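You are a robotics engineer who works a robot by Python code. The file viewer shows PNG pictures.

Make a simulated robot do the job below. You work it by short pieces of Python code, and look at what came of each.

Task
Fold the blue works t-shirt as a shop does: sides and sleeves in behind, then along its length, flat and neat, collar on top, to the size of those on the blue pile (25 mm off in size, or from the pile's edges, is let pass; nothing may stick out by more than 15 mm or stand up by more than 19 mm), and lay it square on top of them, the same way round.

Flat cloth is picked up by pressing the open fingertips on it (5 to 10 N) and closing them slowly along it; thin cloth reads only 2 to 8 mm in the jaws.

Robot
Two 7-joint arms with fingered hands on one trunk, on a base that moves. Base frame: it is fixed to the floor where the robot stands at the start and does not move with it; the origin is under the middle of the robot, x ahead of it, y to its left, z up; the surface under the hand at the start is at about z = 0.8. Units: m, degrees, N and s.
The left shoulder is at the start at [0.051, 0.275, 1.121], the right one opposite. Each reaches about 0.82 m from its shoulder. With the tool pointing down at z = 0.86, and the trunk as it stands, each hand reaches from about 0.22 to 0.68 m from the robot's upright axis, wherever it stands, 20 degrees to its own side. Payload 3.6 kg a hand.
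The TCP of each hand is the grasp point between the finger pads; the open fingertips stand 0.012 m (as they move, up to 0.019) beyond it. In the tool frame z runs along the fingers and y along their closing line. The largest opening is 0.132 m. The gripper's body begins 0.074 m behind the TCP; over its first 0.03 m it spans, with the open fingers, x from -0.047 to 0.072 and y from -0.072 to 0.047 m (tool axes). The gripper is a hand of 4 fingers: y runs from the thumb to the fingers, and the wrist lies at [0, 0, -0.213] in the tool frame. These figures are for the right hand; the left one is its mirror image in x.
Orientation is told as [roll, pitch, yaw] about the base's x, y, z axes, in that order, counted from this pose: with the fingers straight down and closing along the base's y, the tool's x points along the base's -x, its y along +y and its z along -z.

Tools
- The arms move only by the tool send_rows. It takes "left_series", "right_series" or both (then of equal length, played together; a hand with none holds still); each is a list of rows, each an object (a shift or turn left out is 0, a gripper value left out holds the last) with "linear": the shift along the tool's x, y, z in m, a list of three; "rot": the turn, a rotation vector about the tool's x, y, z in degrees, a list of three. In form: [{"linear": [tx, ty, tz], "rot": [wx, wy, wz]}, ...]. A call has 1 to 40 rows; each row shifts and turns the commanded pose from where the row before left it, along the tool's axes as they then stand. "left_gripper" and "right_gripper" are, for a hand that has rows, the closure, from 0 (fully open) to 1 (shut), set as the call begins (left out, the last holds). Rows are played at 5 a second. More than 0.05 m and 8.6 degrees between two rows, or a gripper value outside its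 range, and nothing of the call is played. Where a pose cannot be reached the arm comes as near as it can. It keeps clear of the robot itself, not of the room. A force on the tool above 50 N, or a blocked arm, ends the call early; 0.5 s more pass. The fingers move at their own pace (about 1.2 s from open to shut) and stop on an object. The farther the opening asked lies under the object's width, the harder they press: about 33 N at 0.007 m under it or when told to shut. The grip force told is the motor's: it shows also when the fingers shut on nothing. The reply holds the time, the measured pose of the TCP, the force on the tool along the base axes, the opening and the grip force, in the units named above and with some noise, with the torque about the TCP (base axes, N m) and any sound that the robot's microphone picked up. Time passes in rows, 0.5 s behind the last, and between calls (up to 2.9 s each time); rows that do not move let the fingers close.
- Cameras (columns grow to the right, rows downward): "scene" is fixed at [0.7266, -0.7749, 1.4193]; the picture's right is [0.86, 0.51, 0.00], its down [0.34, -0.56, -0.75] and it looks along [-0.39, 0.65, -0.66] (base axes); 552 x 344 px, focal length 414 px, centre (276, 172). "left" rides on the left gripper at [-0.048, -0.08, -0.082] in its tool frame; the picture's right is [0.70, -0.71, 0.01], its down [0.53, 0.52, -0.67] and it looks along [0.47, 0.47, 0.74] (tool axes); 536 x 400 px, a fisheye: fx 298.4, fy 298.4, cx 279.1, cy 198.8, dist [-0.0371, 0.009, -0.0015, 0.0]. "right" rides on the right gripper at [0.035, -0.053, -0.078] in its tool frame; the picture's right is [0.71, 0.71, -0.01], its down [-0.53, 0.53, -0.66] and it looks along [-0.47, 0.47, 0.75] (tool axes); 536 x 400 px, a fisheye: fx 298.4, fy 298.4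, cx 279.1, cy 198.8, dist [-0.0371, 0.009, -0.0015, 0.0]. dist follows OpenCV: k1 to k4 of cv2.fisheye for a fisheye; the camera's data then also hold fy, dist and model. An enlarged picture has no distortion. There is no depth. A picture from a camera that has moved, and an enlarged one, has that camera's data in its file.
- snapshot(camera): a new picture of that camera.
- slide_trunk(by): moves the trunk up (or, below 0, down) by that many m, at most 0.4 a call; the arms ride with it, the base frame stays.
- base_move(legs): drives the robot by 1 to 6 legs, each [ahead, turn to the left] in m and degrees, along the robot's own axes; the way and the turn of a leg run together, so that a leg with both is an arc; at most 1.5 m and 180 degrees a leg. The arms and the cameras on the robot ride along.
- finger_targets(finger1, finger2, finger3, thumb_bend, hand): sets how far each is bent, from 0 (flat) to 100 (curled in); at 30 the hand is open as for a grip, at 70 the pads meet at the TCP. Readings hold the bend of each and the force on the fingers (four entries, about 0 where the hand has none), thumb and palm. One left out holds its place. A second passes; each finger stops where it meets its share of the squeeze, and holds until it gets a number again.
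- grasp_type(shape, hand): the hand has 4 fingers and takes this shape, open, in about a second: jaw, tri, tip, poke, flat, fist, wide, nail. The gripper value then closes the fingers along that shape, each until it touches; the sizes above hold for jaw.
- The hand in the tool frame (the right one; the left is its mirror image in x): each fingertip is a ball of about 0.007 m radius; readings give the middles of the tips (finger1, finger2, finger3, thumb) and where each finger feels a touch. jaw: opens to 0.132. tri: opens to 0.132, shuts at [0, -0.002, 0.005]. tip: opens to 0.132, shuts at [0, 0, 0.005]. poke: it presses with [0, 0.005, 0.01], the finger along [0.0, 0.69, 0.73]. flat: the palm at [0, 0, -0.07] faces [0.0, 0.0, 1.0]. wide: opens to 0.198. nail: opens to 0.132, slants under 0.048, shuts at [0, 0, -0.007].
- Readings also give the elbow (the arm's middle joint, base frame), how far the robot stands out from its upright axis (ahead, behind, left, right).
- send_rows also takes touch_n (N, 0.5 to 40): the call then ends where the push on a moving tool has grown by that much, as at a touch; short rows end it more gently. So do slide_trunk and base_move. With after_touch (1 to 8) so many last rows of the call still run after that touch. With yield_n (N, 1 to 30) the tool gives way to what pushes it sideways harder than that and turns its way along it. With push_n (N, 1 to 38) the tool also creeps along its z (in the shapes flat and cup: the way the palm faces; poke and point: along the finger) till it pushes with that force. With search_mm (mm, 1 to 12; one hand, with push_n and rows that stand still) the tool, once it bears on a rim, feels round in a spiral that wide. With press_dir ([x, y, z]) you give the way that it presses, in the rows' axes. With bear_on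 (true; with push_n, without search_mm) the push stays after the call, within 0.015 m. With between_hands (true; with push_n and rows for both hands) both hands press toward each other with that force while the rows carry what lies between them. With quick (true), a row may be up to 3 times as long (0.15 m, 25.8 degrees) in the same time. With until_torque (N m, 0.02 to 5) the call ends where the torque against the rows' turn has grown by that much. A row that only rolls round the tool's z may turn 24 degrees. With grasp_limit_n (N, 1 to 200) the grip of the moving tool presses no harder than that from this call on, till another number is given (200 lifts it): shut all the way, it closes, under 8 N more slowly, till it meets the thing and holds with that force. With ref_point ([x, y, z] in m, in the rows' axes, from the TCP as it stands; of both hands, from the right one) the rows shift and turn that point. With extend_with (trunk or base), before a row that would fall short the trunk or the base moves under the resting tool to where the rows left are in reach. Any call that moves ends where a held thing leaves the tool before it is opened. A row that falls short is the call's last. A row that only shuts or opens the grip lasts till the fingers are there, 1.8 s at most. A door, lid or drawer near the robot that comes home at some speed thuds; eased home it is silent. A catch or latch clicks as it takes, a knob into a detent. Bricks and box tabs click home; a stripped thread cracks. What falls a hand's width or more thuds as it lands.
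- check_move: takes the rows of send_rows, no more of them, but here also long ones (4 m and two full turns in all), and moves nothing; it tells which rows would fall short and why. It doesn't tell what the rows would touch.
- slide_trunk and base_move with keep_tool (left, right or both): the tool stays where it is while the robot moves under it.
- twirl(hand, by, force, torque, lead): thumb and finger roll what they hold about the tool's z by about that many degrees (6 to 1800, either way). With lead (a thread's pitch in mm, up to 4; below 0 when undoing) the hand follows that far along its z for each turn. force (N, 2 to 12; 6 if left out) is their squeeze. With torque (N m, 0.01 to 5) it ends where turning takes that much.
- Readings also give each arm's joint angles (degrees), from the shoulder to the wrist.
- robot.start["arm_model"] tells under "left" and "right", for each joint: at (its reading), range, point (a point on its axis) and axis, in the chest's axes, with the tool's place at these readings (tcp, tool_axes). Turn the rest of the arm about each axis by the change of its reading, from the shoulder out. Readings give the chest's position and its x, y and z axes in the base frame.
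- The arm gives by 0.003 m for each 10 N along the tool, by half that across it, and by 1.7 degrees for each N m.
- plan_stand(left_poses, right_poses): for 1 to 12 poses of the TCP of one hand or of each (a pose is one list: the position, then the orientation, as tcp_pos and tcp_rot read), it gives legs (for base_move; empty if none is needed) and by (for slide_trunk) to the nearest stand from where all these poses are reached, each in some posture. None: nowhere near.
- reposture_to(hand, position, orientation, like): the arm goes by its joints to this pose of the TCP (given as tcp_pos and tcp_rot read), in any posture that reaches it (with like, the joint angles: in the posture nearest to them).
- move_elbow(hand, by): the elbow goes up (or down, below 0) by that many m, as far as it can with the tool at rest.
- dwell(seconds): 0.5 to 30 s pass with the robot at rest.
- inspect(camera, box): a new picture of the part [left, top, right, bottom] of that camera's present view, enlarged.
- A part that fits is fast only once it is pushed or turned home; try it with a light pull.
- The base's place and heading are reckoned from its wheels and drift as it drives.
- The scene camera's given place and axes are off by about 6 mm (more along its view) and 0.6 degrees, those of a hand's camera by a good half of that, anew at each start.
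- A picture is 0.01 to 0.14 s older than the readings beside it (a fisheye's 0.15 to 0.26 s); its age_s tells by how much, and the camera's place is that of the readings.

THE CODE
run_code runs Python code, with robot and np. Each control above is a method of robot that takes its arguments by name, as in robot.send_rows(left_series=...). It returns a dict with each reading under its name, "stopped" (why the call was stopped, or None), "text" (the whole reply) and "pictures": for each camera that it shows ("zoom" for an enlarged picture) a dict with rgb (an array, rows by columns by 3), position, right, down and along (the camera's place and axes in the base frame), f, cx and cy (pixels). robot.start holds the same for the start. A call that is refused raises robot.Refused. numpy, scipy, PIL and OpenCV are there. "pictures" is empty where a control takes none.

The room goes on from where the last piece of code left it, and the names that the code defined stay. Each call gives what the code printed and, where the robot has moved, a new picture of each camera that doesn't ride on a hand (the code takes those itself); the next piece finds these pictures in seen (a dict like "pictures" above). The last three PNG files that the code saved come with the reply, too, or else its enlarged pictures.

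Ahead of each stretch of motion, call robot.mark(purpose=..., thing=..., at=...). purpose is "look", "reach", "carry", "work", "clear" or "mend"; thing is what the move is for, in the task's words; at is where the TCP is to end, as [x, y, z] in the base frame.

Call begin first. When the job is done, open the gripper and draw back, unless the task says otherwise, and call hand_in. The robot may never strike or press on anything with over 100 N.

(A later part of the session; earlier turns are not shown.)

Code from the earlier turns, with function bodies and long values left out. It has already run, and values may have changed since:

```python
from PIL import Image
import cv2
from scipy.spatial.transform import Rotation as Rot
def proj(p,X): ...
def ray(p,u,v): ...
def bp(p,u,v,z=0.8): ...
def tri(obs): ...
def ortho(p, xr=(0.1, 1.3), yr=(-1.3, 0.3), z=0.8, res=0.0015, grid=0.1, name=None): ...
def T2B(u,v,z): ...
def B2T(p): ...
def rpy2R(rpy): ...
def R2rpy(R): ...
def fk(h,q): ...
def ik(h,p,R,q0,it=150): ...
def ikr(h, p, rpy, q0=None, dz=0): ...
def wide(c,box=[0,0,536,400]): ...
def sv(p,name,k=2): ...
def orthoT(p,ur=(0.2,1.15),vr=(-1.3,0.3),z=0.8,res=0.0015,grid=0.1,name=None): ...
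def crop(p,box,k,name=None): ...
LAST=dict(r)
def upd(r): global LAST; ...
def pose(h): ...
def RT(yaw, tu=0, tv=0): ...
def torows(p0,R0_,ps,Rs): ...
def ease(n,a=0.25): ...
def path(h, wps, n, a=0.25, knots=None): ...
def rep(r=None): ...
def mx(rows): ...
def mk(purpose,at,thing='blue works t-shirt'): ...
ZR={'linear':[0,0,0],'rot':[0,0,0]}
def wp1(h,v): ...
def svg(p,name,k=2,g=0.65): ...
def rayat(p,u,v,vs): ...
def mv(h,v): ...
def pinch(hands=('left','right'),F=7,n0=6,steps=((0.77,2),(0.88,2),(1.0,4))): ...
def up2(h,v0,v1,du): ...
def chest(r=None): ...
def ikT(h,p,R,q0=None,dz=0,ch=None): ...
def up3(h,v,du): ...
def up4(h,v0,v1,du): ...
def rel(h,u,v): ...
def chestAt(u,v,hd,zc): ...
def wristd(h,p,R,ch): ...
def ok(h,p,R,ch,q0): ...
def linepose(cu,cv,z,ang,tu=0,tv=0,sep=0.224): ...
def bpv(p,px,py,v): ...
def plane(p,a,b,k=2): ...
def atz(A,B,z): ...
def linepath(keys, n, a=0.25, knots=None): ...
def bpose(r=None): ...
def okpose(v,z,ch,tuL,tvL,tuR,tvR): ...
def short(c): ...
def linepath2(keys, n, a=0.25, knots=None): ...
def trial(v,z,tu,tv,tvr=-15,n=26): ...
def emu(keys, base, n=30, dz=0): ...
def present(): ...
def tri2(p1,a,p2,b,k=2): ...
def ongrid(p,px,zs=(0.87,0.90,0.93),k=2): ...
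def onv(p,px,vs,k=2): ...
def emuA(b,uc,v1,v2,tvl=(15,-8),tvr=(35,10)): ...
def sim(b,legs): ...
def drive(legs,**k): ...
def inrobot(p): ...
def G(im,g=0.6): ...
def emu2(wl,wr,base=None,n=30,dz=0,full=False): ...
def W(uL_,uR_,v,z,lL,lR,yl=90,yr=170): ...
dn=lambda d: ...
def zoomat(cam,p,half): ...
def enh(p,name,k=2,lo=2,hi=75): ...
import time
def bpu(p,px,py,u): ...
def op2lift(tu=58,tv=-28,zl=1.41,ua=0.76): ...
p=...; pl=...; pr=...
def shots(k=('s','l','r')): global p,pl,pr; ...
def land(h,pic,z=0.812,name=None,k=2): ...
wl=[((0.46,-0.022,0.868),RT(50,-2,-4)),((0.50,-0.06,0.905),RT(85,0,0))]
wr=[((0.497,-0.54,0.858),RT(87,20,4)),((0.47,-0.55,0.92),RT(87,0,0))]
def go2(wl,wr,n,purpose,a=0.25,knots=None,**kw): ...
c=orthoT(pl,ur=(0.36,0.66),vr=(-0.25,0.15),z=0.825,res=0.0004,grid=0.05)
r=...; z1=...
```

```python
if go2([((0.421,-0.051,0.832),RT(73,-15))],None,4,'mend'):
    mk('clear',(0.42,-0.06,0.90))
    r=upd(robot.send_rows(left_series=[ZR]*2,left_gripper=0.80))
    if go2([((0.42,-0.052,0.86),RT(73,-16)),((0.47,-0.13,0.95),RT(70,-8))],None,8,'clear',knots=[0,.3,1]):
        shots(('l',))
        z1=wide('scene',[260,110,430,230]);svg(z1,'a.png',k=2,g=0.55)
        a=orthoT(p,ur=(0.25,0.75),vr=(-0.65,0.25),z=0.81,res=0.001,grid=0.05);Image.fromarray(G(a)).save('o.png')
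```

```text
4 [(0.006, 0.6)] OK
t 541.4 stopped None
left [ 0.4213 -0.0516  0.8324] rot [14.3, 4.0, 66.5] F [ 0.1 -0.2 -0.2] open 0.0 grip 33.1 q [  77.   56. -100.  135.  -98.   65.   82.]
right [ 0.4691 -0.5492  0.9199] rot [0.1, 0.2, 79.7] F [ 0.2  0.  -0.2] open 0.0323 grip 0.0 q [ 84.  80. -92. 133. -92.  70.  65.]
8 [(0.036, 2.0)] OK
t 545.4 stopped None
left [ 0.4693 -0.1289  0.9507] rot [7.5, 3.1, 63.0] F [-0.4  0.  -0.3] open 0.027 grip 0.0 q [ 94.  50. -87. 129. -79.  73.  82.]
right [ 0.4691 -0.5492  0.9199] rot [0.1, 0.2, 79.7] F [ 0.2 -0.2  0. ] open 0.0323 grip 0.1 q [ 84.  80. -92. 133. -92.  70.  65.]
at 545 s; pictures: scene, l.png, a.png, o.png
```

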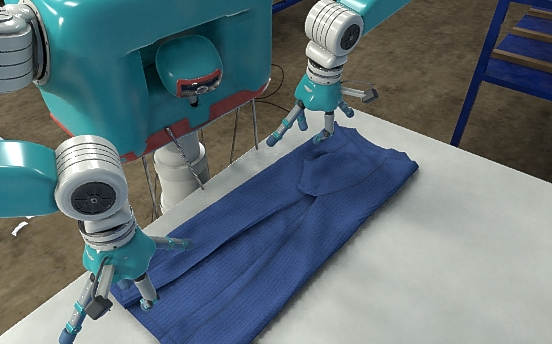

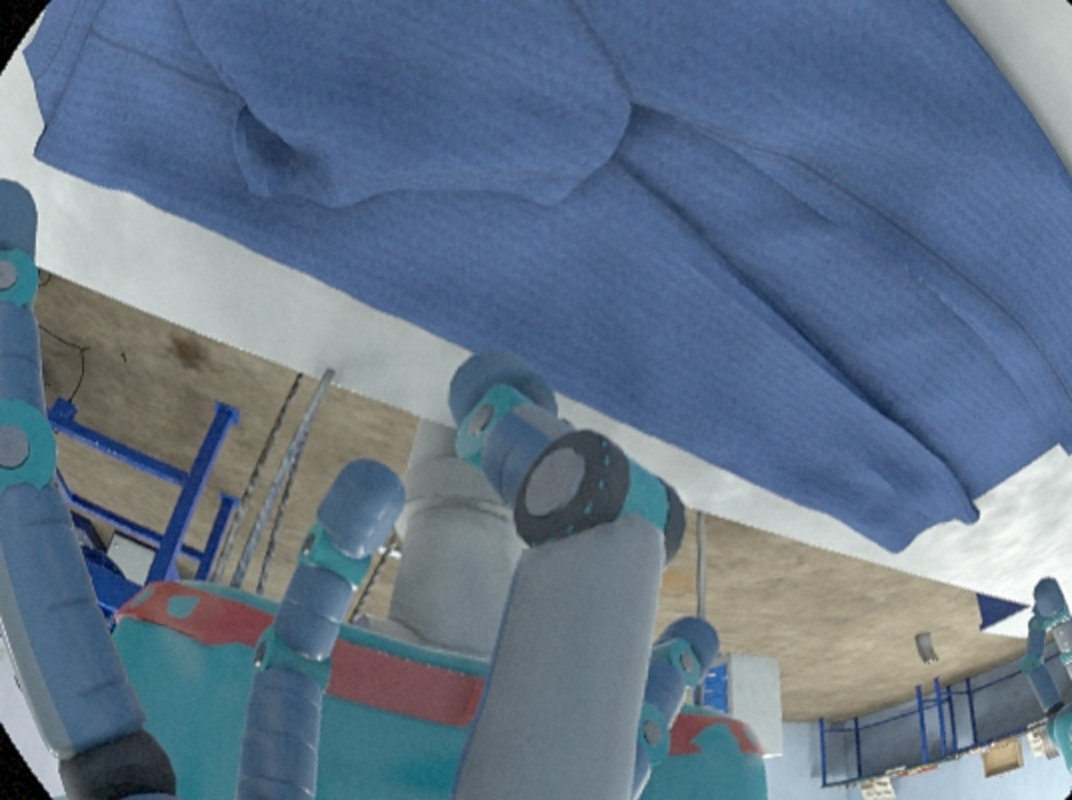

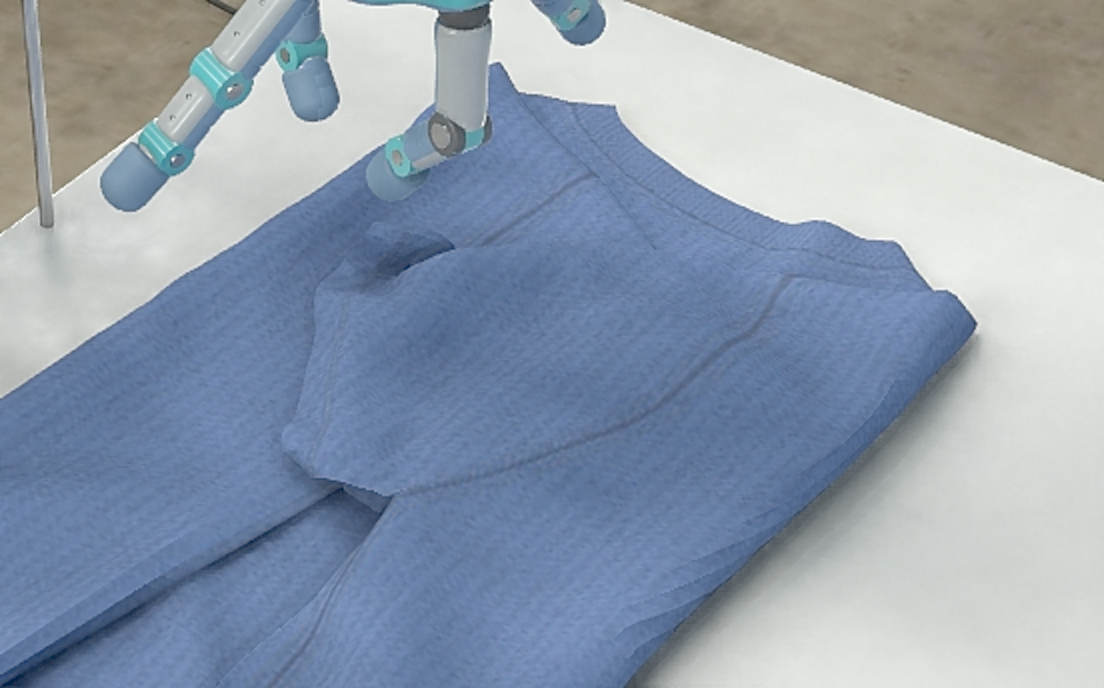

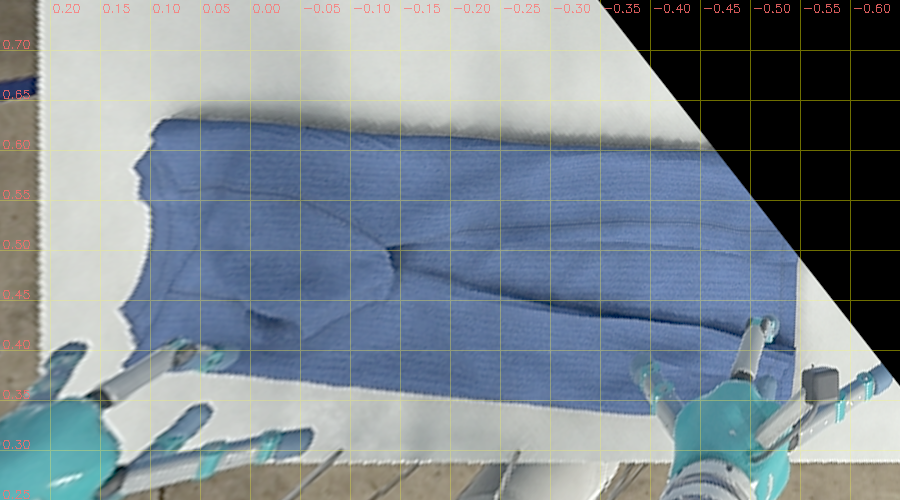

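```python
dS=np.array([0.07,0.9975]);nS=np.array([0.9975,-0.07]);C0=np.array([0.461,-0.555])
def PS(x,y,z,C=C0): q=C+x*nS+y*dS;return (q[0],q[1],z)
def legclear(b):
    c,s=np.cos(np.radians(b[2])),np.sin(np.radians(b[2]));m=9
    for lu in (0.29,0.35):
        for lv in (0.15,0.21,-1.305,-1.365):
            d=np.array([lu-b[0],lv-b[1]]);a=abs(d[0]*c+d[1]*s)-0.25;l=abs(-d[0]*s+d[1]*c)-0.23
            m=min(m,np.hypot(max(a,0),max(l,0)) if max(a,l)>0 else max(a,l))
    return m
def Dway(yaw,hx=0.088,lean=(0,0,0)):
    out=[]
    for sg in (1,-1):
        out.append([(PS(sg*hx,0.008,0.88),RT(yaw)),(PS(sg*hx,0.008,0.81),RT(yaw)),(PS(sg*hx,0.02,0.96),RT(yaw,0,lean[0]/2)),(PS(sg*hx,0.05,1.09),RT(yaw,0,lean[0])),(PS(sg*hx,0.15,1.10),RT(yaw,0,lean[0])),(PS(sg*hx,0.28,1.01),RT(yaw,0,lean[1])),(PS(sg*hx,0.36,0.85),RT(yaw,0,lean[2]))])
    return out
t0=time.time()
for yaw in (-26,18):
  wl,wr=Dway(yaw)
  for b in [(0.1,-0.15,-40),(0.05,-0.15,-35),(0.0,-0.15,-30),(0.0,-0.25,-25),(0.05,-0.25,-30),(-0.03,-0.1,-35)]:
    print(yaw,b,round(legclear(b),3),emu2(wl,wr,b,n=35))
print(time.time()-t0)
```

```text
-26 (0.1, -0.15, -40) 0.122 left hand would fall short: row 4, 5, 6, 7, 8, 9, 10, 11, 12, 13, 14, 15, 16, 17, 18, 19, 20 (row 4: the arm is stretched; short by 0.023 m and 5.0 degrees; another postu
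-26 (0.05, -0.15, -35) 0.153 left hand would fall short: row 3, 4, 5, 6, 7, 8, 9, 10, 11, 12, 13, 14, 15, 16, 17, 18, 19, 20, 21, 22, 23 (row 3: the arm is stretched; short by 0.008 m and 1.0 degrees
-26 (0.0, -0.15, -30) 0.175 left hand would fall short: row 3, 4, 5, 6, 7, 8, 9, 10, 11, 12, 13, 14, 15, 16, 17, 18, 19, 20, 21, 22, 23, 24, 25 (row 3: the arm would meet the robot's body; short by 
-26 (0.0, -0.25, -25) 0.255 left hand would fall short: row 4, 5, 6, 7, 8, 9, 10, 11, 12, 13, 14, 15, 16, 17, 18, 19, 20, 21, 22 (row 4: the arm is stretched; short by 0.057 m and 15.0 degrees; anot
-26 (0.05, -0.25, -30) 0.236 left hand would fall short: row 5, 6, 7, 8, 9, 10, 11, 12, 13, 14 (row 5: the arm would meet the robot's body; short by 0.024 m and 15.0 degrees; another posture of the a
-26 (-0.03, -0.1, -35) 0.158 left hand would fall short: row 3, 4, 5, 6, 7, 8, 9, 10, 11, 12, 13, 14, 15, 16, 17, 18, 19, 20, 21, 22, 23, 24, 25, 26, 27 (row 3: the arm is stretched; short by 0.075 m
18 (0.1, -0.15, -40) 0.122 left hand would fall short: row 4, 5, 6, 7, 8, 9, 10, 11, 12, 13, 14, 15, 16, 17, 18, 19, 20 (row 4: the arm is stretched; short by 0.022 m and 2.0 degrees; another postu
18 (0.05, -0.15, -35) 0.153 left hand would fall short: row 3, 4, 5, 6, 7, 8, 9, 10, 11, 12, 13, 14, 15, 16, 17, 18, 19, 20, 21, 22, 23 (row 3: the arm is stretched; short by 0.007 m and 0.0 degrees
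18 (0.0, -0.15, -30) 0.175 left hand would fall short: row 3, 4, 5, 6, 7, 8, 9, 10, 11, 12, 13, 14, 15, 16, 17, 18, 19, 20, 21, 22, 23, 24, 25, 26 (row 3: the arm is stretched; short by 0.046 m and
18 (0.0, -0.25, -25) 0.255 left hand would fall short: row 4, 5, 6, 7, 8, 9, 10, 11, 12, 13, 14, 15, 16, 17, 18, 19, 20, 21, 22, 23 (row 4: the arm is stretched; short by 0.055 m and 6.0 degrees; a
18 (0.05, -0.25, -30) 0.236 left hand would fall short: row 5, 6, 7, 8, 9, 10, 11, 12, 13, 14 (row 5: the arm is stretched; short by 0.023 m and 6.0 degrees; another posture of the arm reaches the l
18 (-0.03, -0.1, -35) 0.158 left hand would fall short: row 3, 4, 5, 6, 7, 8, 9, 10, 11, 12, 13, 14, 15, 16, 17, 18, 19, 20, 21, 22, 23, 24, 25, 26, 27 (row 3: the arm would meet the robot's body; s
51.71154761314392
at 545 s; pictures: scene
```

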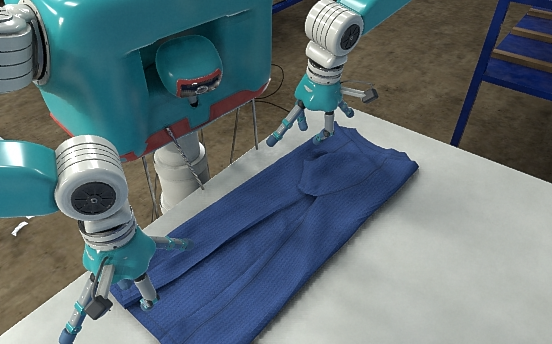

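```python
b=orthoT(pr,ur=(0.29,0.63),vr=(-0.62,-0.3),z=0.81,res=0.0004,grid=0.05);Image.fromarray(G(b)).save('o2.png')
B1=sim(bpose(),[[-0.125,-38]])[-1];B2=sim(B1,[[0,38]])[-1];print(B1,B2,legclear(B1))
def Dw(yaw,pts,hx=0.088):
    return [[(PS(sg*hx,y,z),RT(yaw,tu,tv)) for y,z,tu,tv in pts] for sg in (1,-1)]
P1=[(0.008,0.9,0,0),(0.008,0.81,0,3),(0.0,0.96,3,-3),(0.01,1.09,8,-8),(0.09,1.07,8,-10),(0.17,1.0,8,-10)]
P2=[(0.17,1.0,8,-10),(0.26,0.92,4,-10),(0.34,0.845,0,-12),(0.36,0.812,0,-12)]
for yaw in (-26,18):
    print(yaw,'1',emu2(*Dw(yaw,P1),B1,n=24,full=True)[:400]);print(yaw,'2',emu2(*Dw(yaw,P2),B2,n=16,full=True)[:400])
```

```text
(np.float64(0.083), np.float64(-0.147), np.float64(-44.7)) (np.float64(0.085), np.float64(-0.18), np.float64(-6.7)) 0.126710147222053
-26 1 left hand would fall short: row 4, 5, 6, 7, 8, 9, 10, 11, 12 (row 4: the arm is stretched; short by 0.027 m and 12.0 degrees; another posture of the arm reaches the last pose; with extend_with the robot looks for a place from which the rows are in reach)
-26 2 left hand would fall short: row 3, 4, 5 (row 3: the arm would meet the robot's body; short by 0.005 m and 2.0 degrees; another posture of the arm reaches the last pose; with extend_with the robot looks for a place from which the rows are in reach) | right hand would fall short: row 4, 7, 8, 9, 10, 11, 12, 13, 14, 15, 16 (row 4: joint 3, 7 at its end (1 is at the shoulder); short by 0.01 m and 11.0
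18 1 left hand would fall short: row 4, 5, 6, 7, 8, 9, 10, 11, 12 (row 4: the arm is stretched; short by 0.026 m and 3.0 degrees; another posture of the arm reaches the last pose; with extend_with the robot looks for a place from which the rows are in reach)
18 2 left hand would fall short: row 4, 5 (row 4: the arm would meet the robot's body; short by 0.024 m and 11.0 degrees; another posture of the arm reaches the last pose; with extend_with the robot looks for a place from which the rows are in reach)
at 545 s; pictures: scene, o2.png
```

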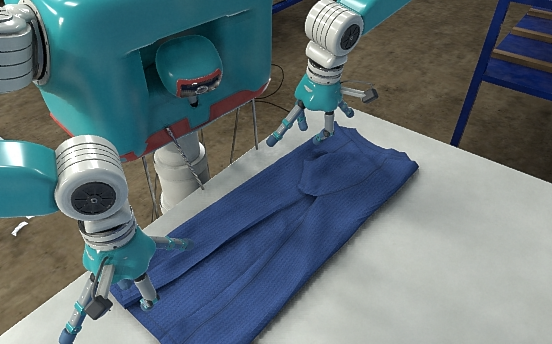

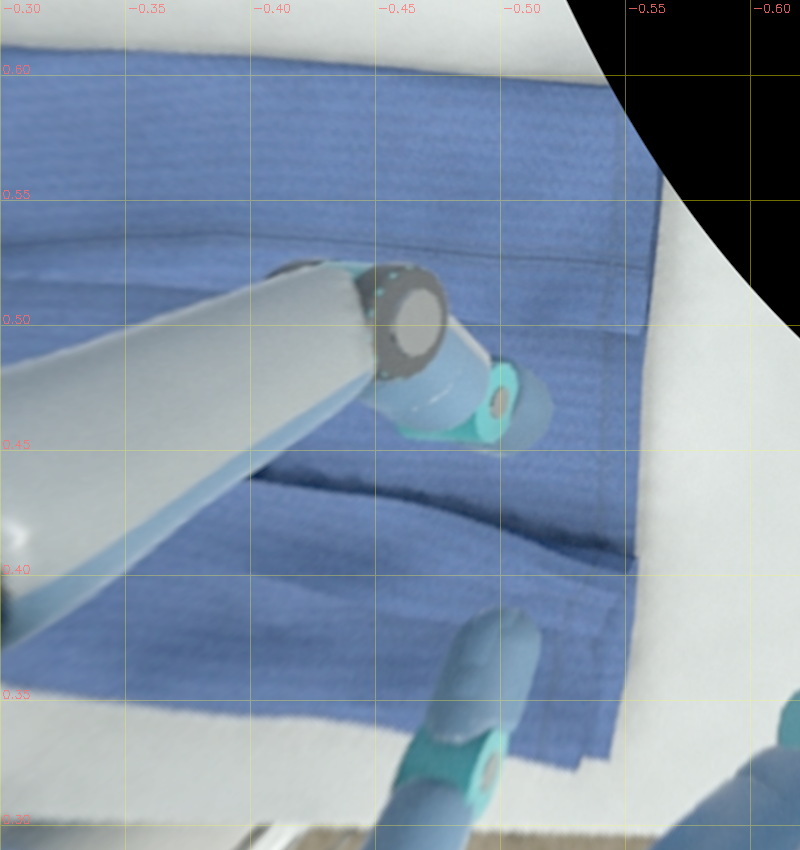

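```python
for legs in ([[-0.17,0],[0.07,-36]],[[-0.19,0],[0.10,-36]],[[-0.17,5],[0.08,-40]]):
    S=sim(bpose(),legs);print(legs,[tuple(map(float,s)) for s in S],tuple(map(float,sim(S[-1],[[0,34]])[-1])))
B1=(0.075,-0.22,-42.7);B2=(0.078,-0.25,-8)
wl,wr=Dw(18,P1);print(emu2(wl,wr,B1,n=24,full=True)[:500])
P2b=[(0.17,1.0,8,-10)]+P2
wl,wr=Dw(18,P2b);wl[0]=(PS(0.12,0.3,1.0),RT(40));wr[0]=(PS(-0.088,0.1,1.0),RT(40));print(emu2(wl,wr,B2,n=20,full=True)[:500])
```

```text
[[-0.17, 0], [0.07, -36]] [(-0.002, -0.2, -6.7), (0.086, -0.21, -42.7)] (0.088, -0.24, -8.7)
[[-0.19, 0], [0.1, -36]] [(-0.022, -0.197, -6.7), (0.093, -0.22, -42.7)] (0.095, -0.25, -8.7)
[[-0.17, 5], [0.08, -40]] [(-0.001, -0.211, -1.7), (0.099, -0.218, -41.7)] (0.101, -0.248, -7.7)
OK
right hand would fall short: row 19, 20 (row 19: the arm would meet the robot's body; short by 0.007 m and 0.0 degrees; the last pose is in reach with the trunk moved by -0.35 m; with extend_with the robot looks for a place from which the rows are in reach)
at 545 s; pictures: scene
```

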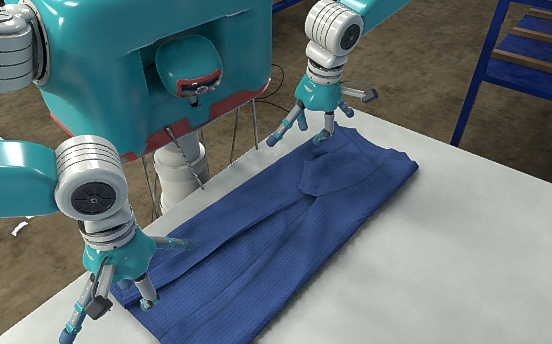

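```python
for B2 in [(0.078,-0.255,-2),(0.07,-0.25,0)]:
    wl,wr=Dw(18,P2b);wl[0]=(PS(0.12,0.3,1.0),RT(40));wr[0]=(PS(-0.088,0.1,1.0),RT(40));print(emu2(wl,wr,B2,n=20,full=True)[:500])
S=sim(bpose(),[[-0.185,3],[0.08,-39]]);print([tuple(map(float,s)) for s in S])
```

```text
right hand would fall short: row 14, 15, 16, 17, 18, 19, 20 (row 14: the arm would meet the robot's body; short by 0.032 m and 1.0 degrees; the last pose is in reach with the trunk moved by -0.3 m; with extend_with the robot looks for a place from which the ro
OK
[(-0.017, -0.205, -3.7), (0.083, -0.215, -42.7)]
at 545 s; pictures: scene
```

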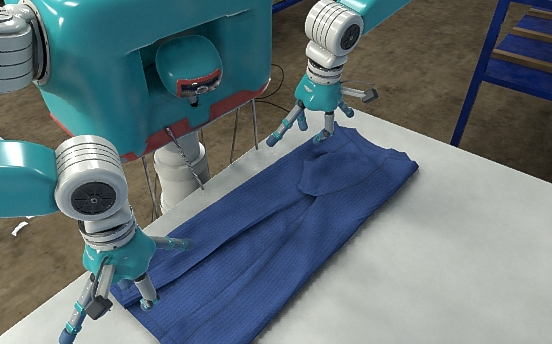

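```python
mk('reach',PS(0.088,0.008,0.95))
drive([[-0.19,3],[0.08,-39]]);rep()
shots(('s',))
```

```text
549.1 None (np.float64(0.0611), np.float64(-0.2105), np.float64(-42.8)) 0.027 0.0323
t 549.1 stopped None
left [ 0.3588 -0.3161  0.9513] rot [7.6, 3.2, 26.8] F [-0.3  0.1  0.1] open 0.027 grip 0.1 q [ 94.  50. -87. 129. -79.  73.  82.]
right [ 0.1102 -0.6558  0.9208] rot [0.0, 0.2, 43.5] F [ 0.  -0.1 -0.1] open 0.0323 grip 0.1 q [ 84.  80. -92. 133. -92.  70.  65.]
at 549 s; pictures: scene, s.png
```

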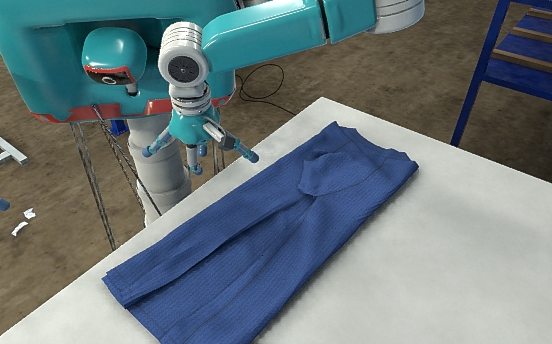

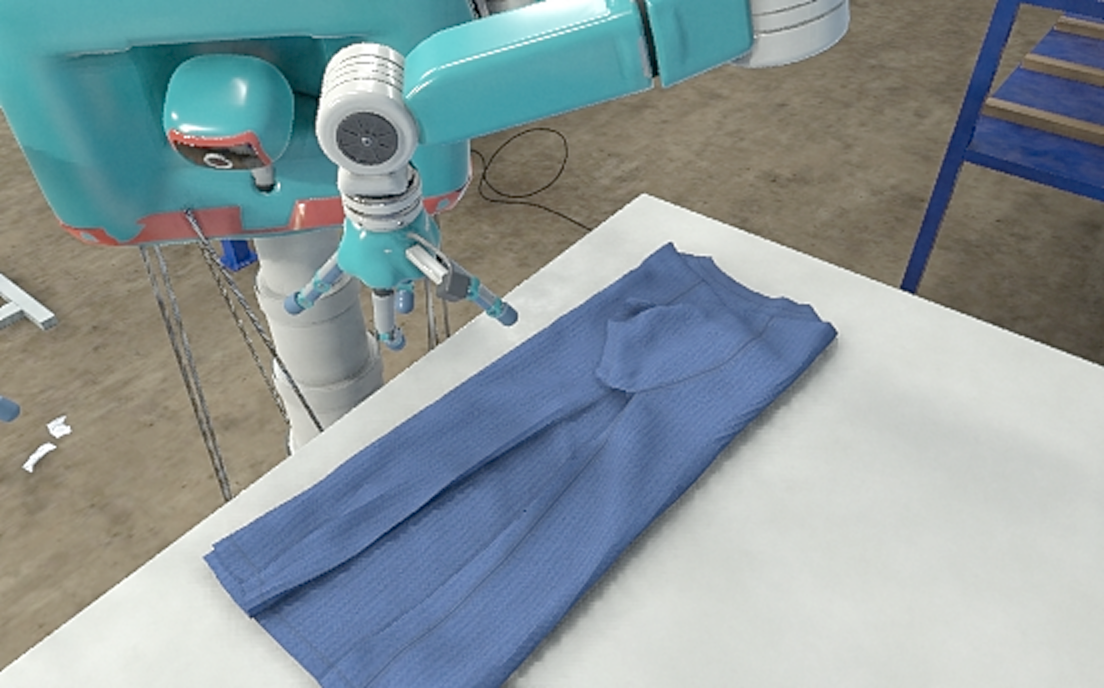

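```python
def RL_(yaw,t):  # lean by t along the closing line: the thumb side goes lower for t>0
    return RT(yaw,-t*np.sin(np.radians(yaw)),t*np.cos(np.radians(yaw)))
RD=RL_(18,7)
L=path('left',[((0.48,-0.43,0.94),RT(25,0,3)),((0.558,-0.553,0.88),RD),((0.558,-0.553,0.808),RD)],20);Rr=path('right',[((0.27,-0.60,0.93),RT(30,0,3)),((0.377,-0.539,0.88),RD),((0.377,-0.539,0.812),RD)],20)
print(short(robot.check_move(left_series=L,right_series=Rr)))
```

```text
left hand would fall short: row 15, 16, 17, 19 (row 15: the arm is stretched; short by 0.017 m and 1.0 degrees; the last pose is in reach with the trunk moved by -0.1 m; with extend_with the robot looks for a place from which the rows are in reach)
at 549 s; pictures: scene
```

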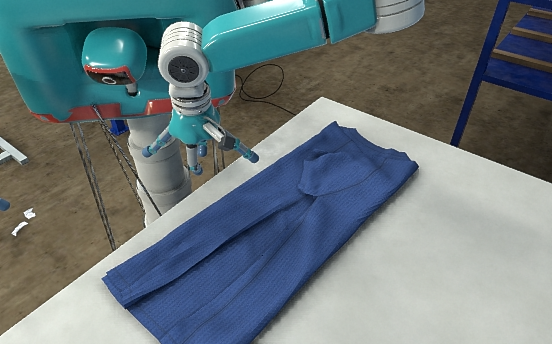

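```python
hd=np.radians(bpose()[2]);sh=0.04*np.array([np.cos(hd),np.sin(hd),0])
wl=[((0.46,-0.42,0.935),RT(25,0,3)),(np.array((0.558,-0.553,0.875))-sh,RD)]
wr=[((0.25,-0.59,0.925),RT(32,0,3)),(np.array((0.377,-0.539,0.875))-sh,RD)]
wl[-1]=(tuple(wl[-1][0]),RD);wr[-1]=(tuple(wr[-1][0]),RD)
if go2(wl,wr,11,'reach',knots=[0,.55,1],left_gripper=0.61,right_gripper=0.61):
    mk('reach',(0.558,-0.553,0.875));drive([[0.04,0]]);rep()
    shots(('l','r','s'))
    L=path('left',[((0.558,-0.553,0.808),RD)],5);Rr=path('right',[((0.377,-0.539,0.812),RD)],5)
    print(short(robot.check_move(left_series=L,right_series=Rr)))
```

```text
11 [(0.037, 2.4), (0.036, 4.2)] OK
t 551.8 stopped None
left [ 0.5308 -0.5259  0.8764] rot [7.0, 0.1, 10.8] F [-0.4  0.   0.1] open 0.0513 grip 0.1 q [ 88.  17. -88.  45. -80.  84.  15.]
right [ 0.3479 -0.5108  0.8747] rot [7.0, 0.0, 10.8] F [-0.1 -0.1  0.1] open 0.0517 grip 0.0 q [ 88.  28. -88.  91. -84.  72. 107.]
553.1 None (np.float64(0.0946), np.float64(-0.2343), np.float64(-42.8)) 0.0513 0.0517
t 553.1 stopped None
left [ 0.5589 -0.5514  0.877 ] rot [6.9, 0.0, 11.0] F [-0.1 -0.1  0. ] open 0.0513 grip 0.1 q [ 88.  17. -88.  45. -80.  84.  15.]
right [ 0.3755 -0.5373  0.875 ] rot [6.9, -0.1, 10.9] F [ 0.1 -0.4  0.2] open 0.0517 grip 0.0 q [ 88.  28. -88.  91. -84.  72. 107.]
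OK
at 553 s; pictures: scene, s.png, l.png, r.png
```

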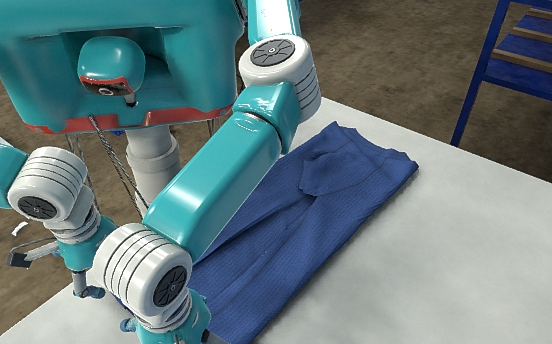

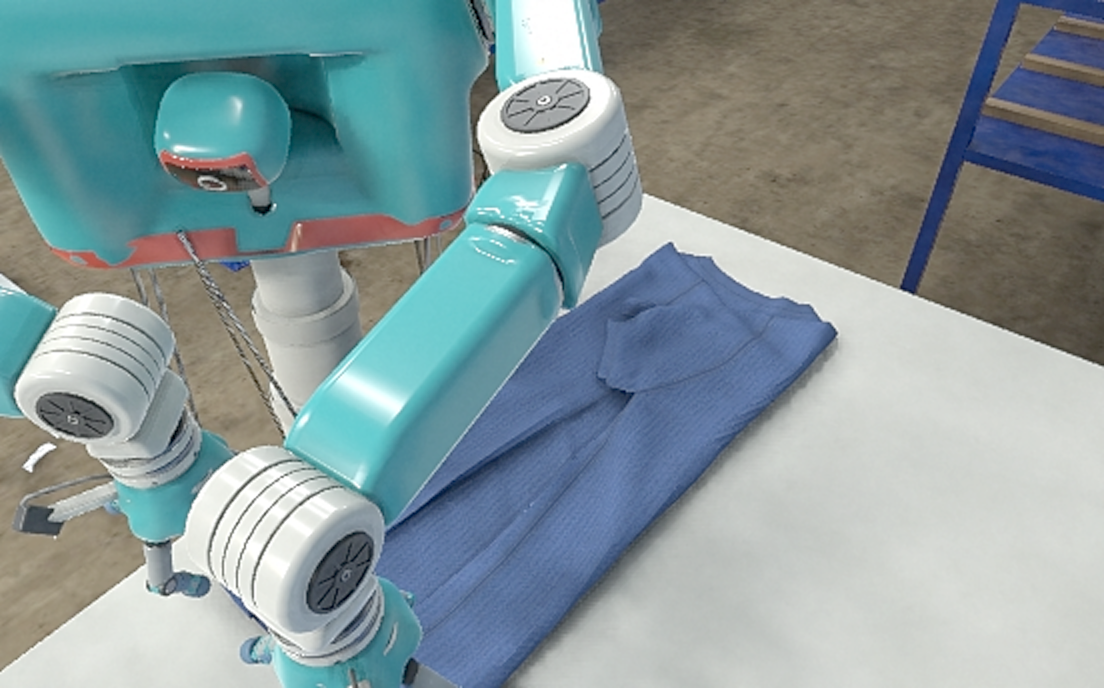

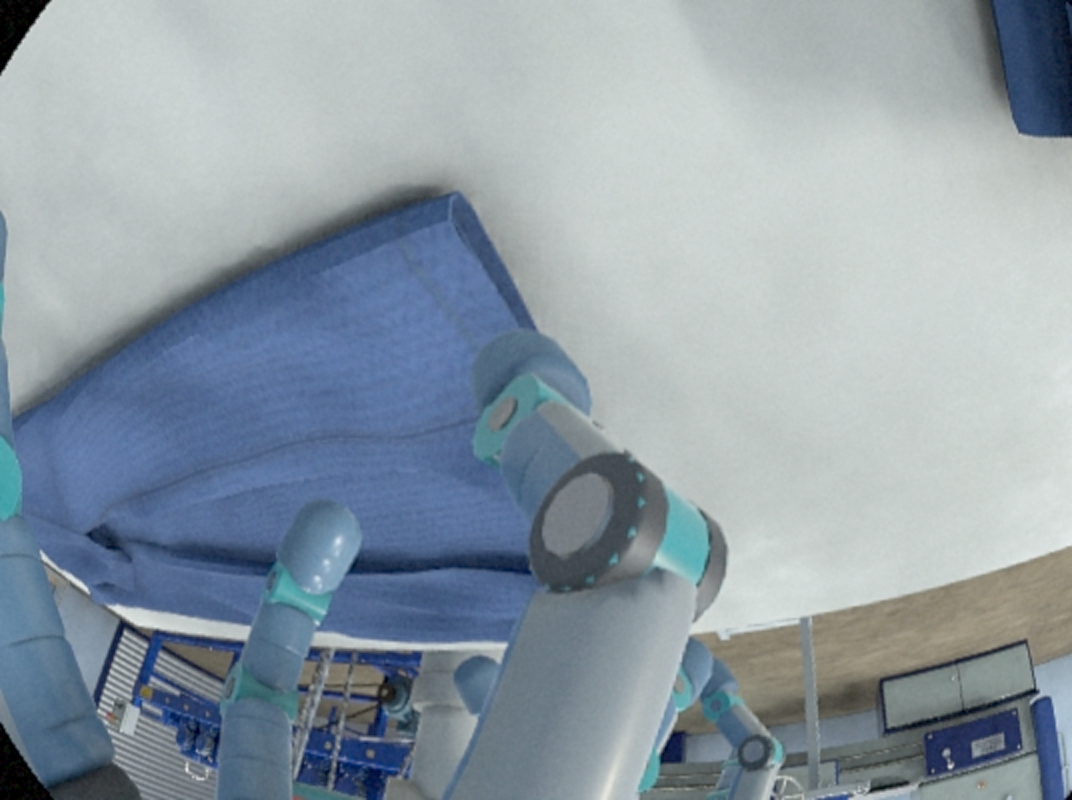

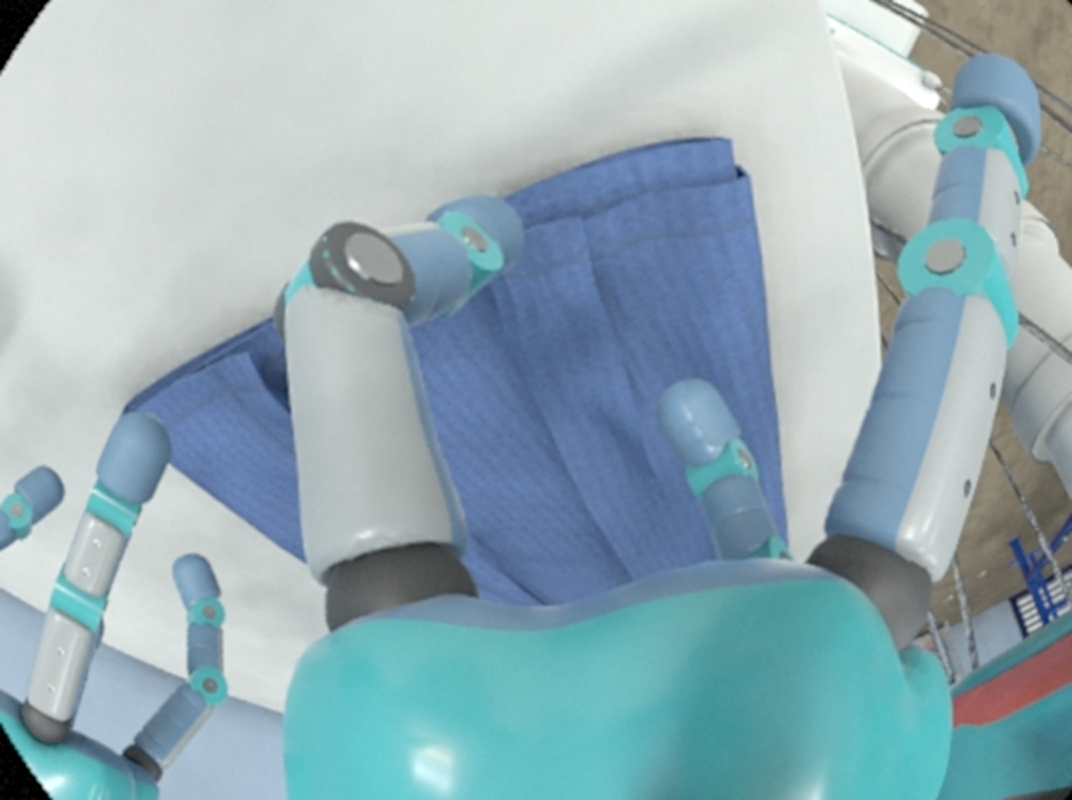

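```python
def orthoF(h,pic,ur,vr,z,name,res=0.00025,tgt=None):
    im=G(orthoT(pic,ur=ur,vr=vr,z=z,res=res,grid=0.02)).copy()
    P,R=pose(h)
    if tgt is not None: P=T2B(*tgt[0]);R=tgt[1]
    for t in np.array(LAST[h+'_fingertips']):
        q=B2T(P+R@t);cv2.circle(im,(int((vr[1]-q[1])/res),int((ur[1]-q[0])/res)),int(0.008/res),(255,0,0),2)
    Image.fromarray(im).save(name)
orthoF('left',pl,(0.46,0.64),(-0.64,-0.42),0.805,'o2.png')
orthoF('right',pr,(0.29,0.47),(-0.62,-0.40),0.81,'o3.png')
```

```text
at 553 s; pictures: o2.png, o3.png
```

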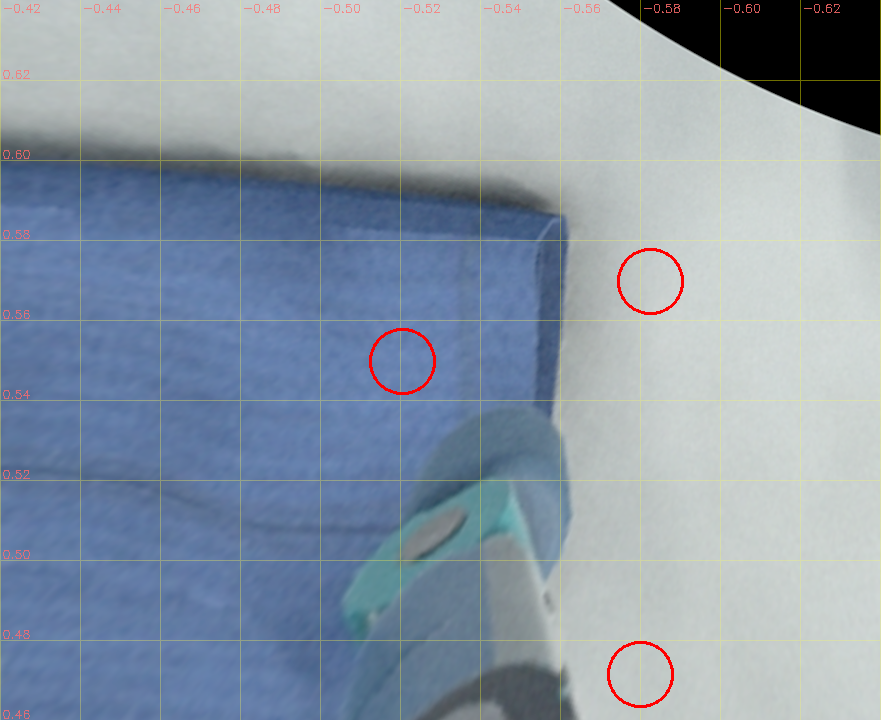

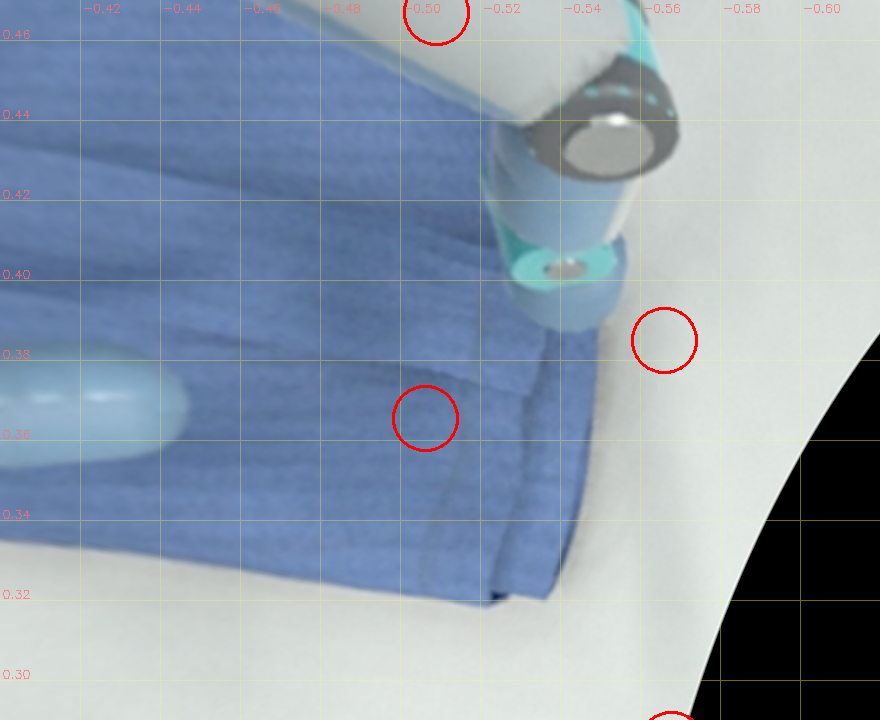

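```python
if go2([((0.550,-0.546,0.828),RD)],[((0.375,-0.530,0.833),RD)],6,'reach'):
    r=upd(robot.send_rows(left_series=[ZR]*8,right_series=[ZR]*8,push_n=7));rep()
    print(LAST['left_finger forces'],LAST['right_finger forces'])
    shots(());svg(pl,'l0.png');svg(pr,'r0.png')
```

```text
6 [(0.011, 0.1), (0.009, 0.1)] OK
t 554.6 stopped None
left [ 0.5505 -0.5471  0.8271] rot [7.0, 0.1, 10.5] F [ 0.1 -0.3  0.2] open 0.0513 grip 0.1 q [ 84.  14. -90.  44. -82.  79.  15.]
right [ 0.3751 -0.5305  0.8328] rot [7.0, 0.0, 10.9] F [ 0.  -0.2  0.1] open 0.0517 grip 0.1 q [ 84.  25. -91.  89. -87.  69. 108.]
t 556.7 stopped None
left [ 0.5498 -0.5463  0.8139] rot [6.4, 0.1, 10.4] F [-1.1 -1.2  7.4] open 0.0517 grip 0.1 q [ 83.  14. -90.  44. -82.  78.  15.]
right [ 0.3754 -0.5289  0.8187] rot [6.6, 0.0, 10.9] F [-0.5 -1.5  7.2] open 0.0517 grip 0.0 q [ 83.  24. -92.  87. -88.  68. 108.]
[0.1, 0.0, 0.0, 0.1, 7.6, 0.0] [0.1, 0.0, 0.0, 0.0, 7.1, 0.0]
at 557 s; pictures: scene, l0.png, r0.png
```

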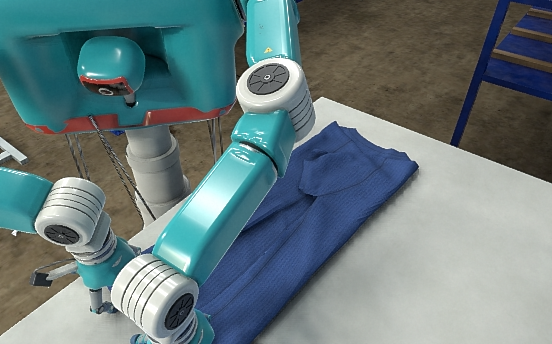

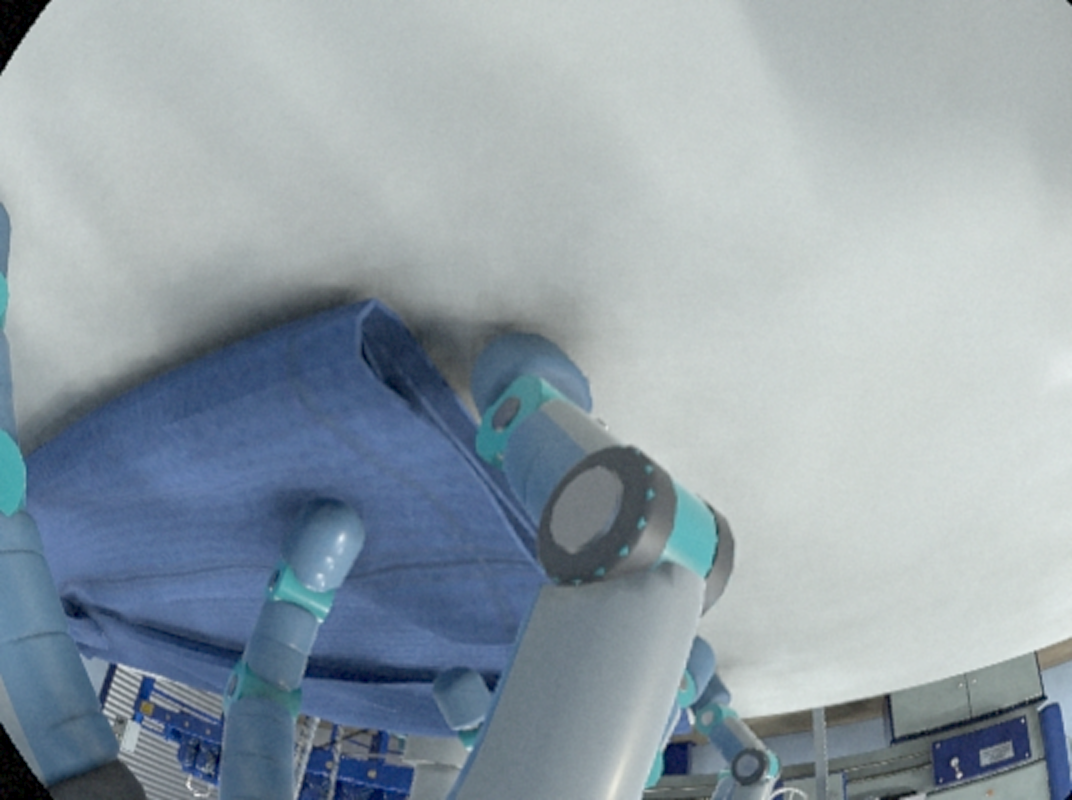

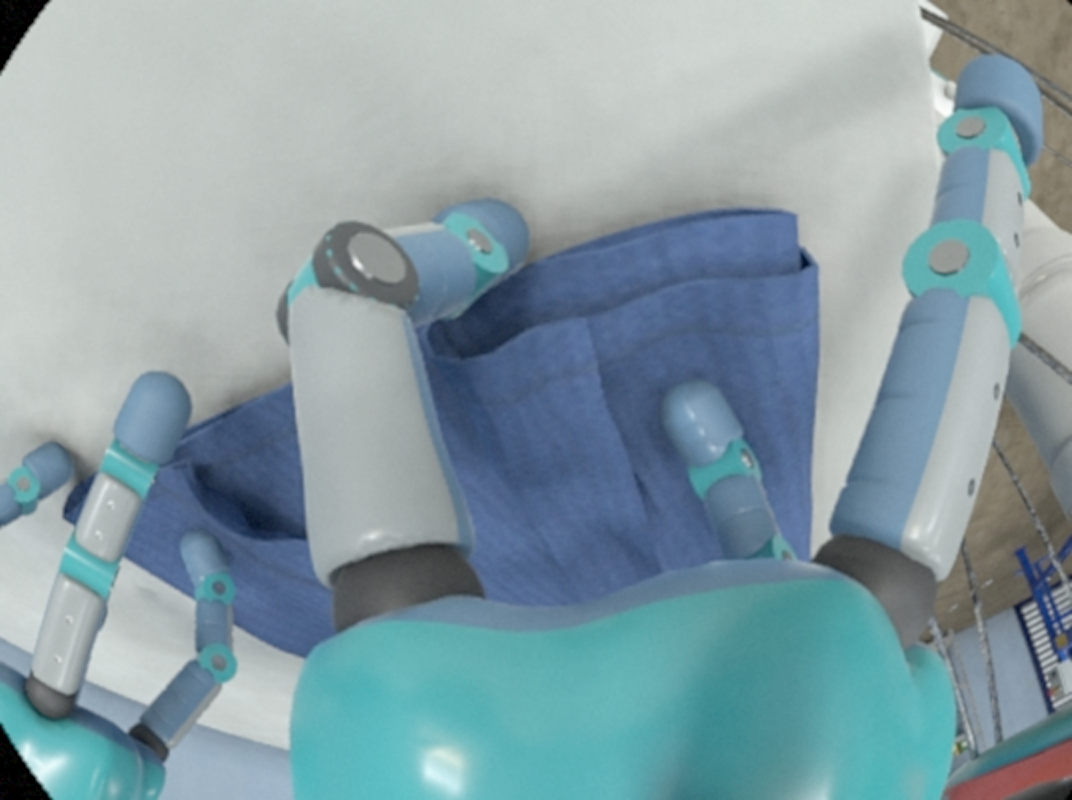

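```python
def tiltrows(deg,n): return [{'linear':[0,0,0],'rot':[deg/n,0,0]}]*n
# sign: find which way about tool x lowers finger2 (+y)
P,R=pose('left');print((R@Rot.from_rotvec([np.radians(3),0,0]).as_matrix()@np.array([0,0.033,0]))[2]-(R@np.array([0,0.033,0]))[2])
r=upd(robot.send_rows(left_series=tiltrows(3,3)+[ZR]*2,right_series=tiltrows(3,3)+[ZR]*2,push_n=7));rep()
print(LAST['left_finger forces'],LAST['right_finger forces'])
```

```text
-0.0017202907384772904
t 558.2 stopped None
left [ 0.5497 -0.5448  0.8131] rot [3.9, 0.1, 10.6] F [-0.1  0.6  6.1] open 0.0532 grip 0.1 q [ 82.  17. -90.  50. -84.  75.  18.]
right [ 0.375  -0.5276  0.8177] rot [3.9, -0.3, 10.7] F [-0.7 -0.5  6.3] open 0.0517 grip 0.0 q [ 84.  24. -93.  89. -91.  67. 111.]
[0.0, 0.1, 0.1, 0.0, 5.1, 0.0] [0.1, 0.0, 0.1, 0.0, 5.9, 0.0]
at 558 s; pictures: scene
```

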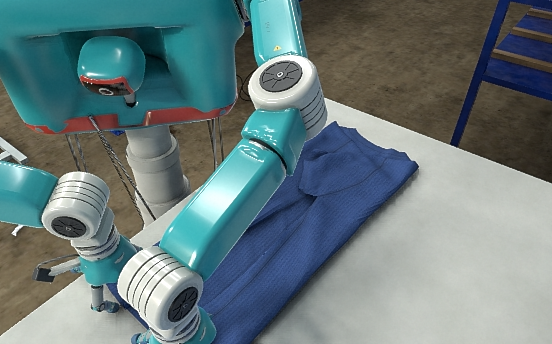

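```python
for g,n in ((0.70,2),(0.79,2),(0.88,2),(1.0,4)):
    r=upd(robot.send_rows(left_series=[ZR]*n,right_series=[ZR]*n,left_gripper=g,right_gripper=g,push_n=7))
    print(g,LAST['left_opening'],LAST['right_opening'],LAST['left_finger forces'],LAST['right_finger forces'])
rep();shots(('l','r'))
```

```text
0.7 0.016 0.0129 [0.0, 0.0, 0.0, 0.0, 4.1, 0.0] [0.1, 0.0, 0.1, 0.1, 0.1, 0.0]
0.79 0.0304 0.0258 [0.0, 0.0, 0.0, 0.0, 4.8, 0.1] [0.1, 0.1, 0.0, 0.0, 0.0, 0.0]
0.88 0.0152 0.0141 [0.0, 0.0, 0.0, 0.1, 2.8, 0.0] [0.0, 0.0, 0.1, 0.0, 0.1, 0.0]
1.0 0.0152 0.0133 [0.0, 0.1, 0.1, 0.0, 0.0, 0.0] [0.0, 0.1, 0.0, 0.0, 0.0, 0.0]
t 565.7 stopped None
left [ 0.5488 -0.5444  0.8093] rot [4.1, 0.1, 10.6] F [-0.8  1.2  6.8] open 0.0152 grip 32.7 q [ 82.  17. -90.  49. -84.  75.  18.]
right [ 0.3753 -0.5277  0.8143] rot [4.0, -0.1, 10.7] F [-1.3 -0.5  7.9] open 0.0133 grip 33.0 q [ 84.  23. -93.  88. -91.  67. 111.]
at 566 s; pictures: scene, l.png, r.png
```

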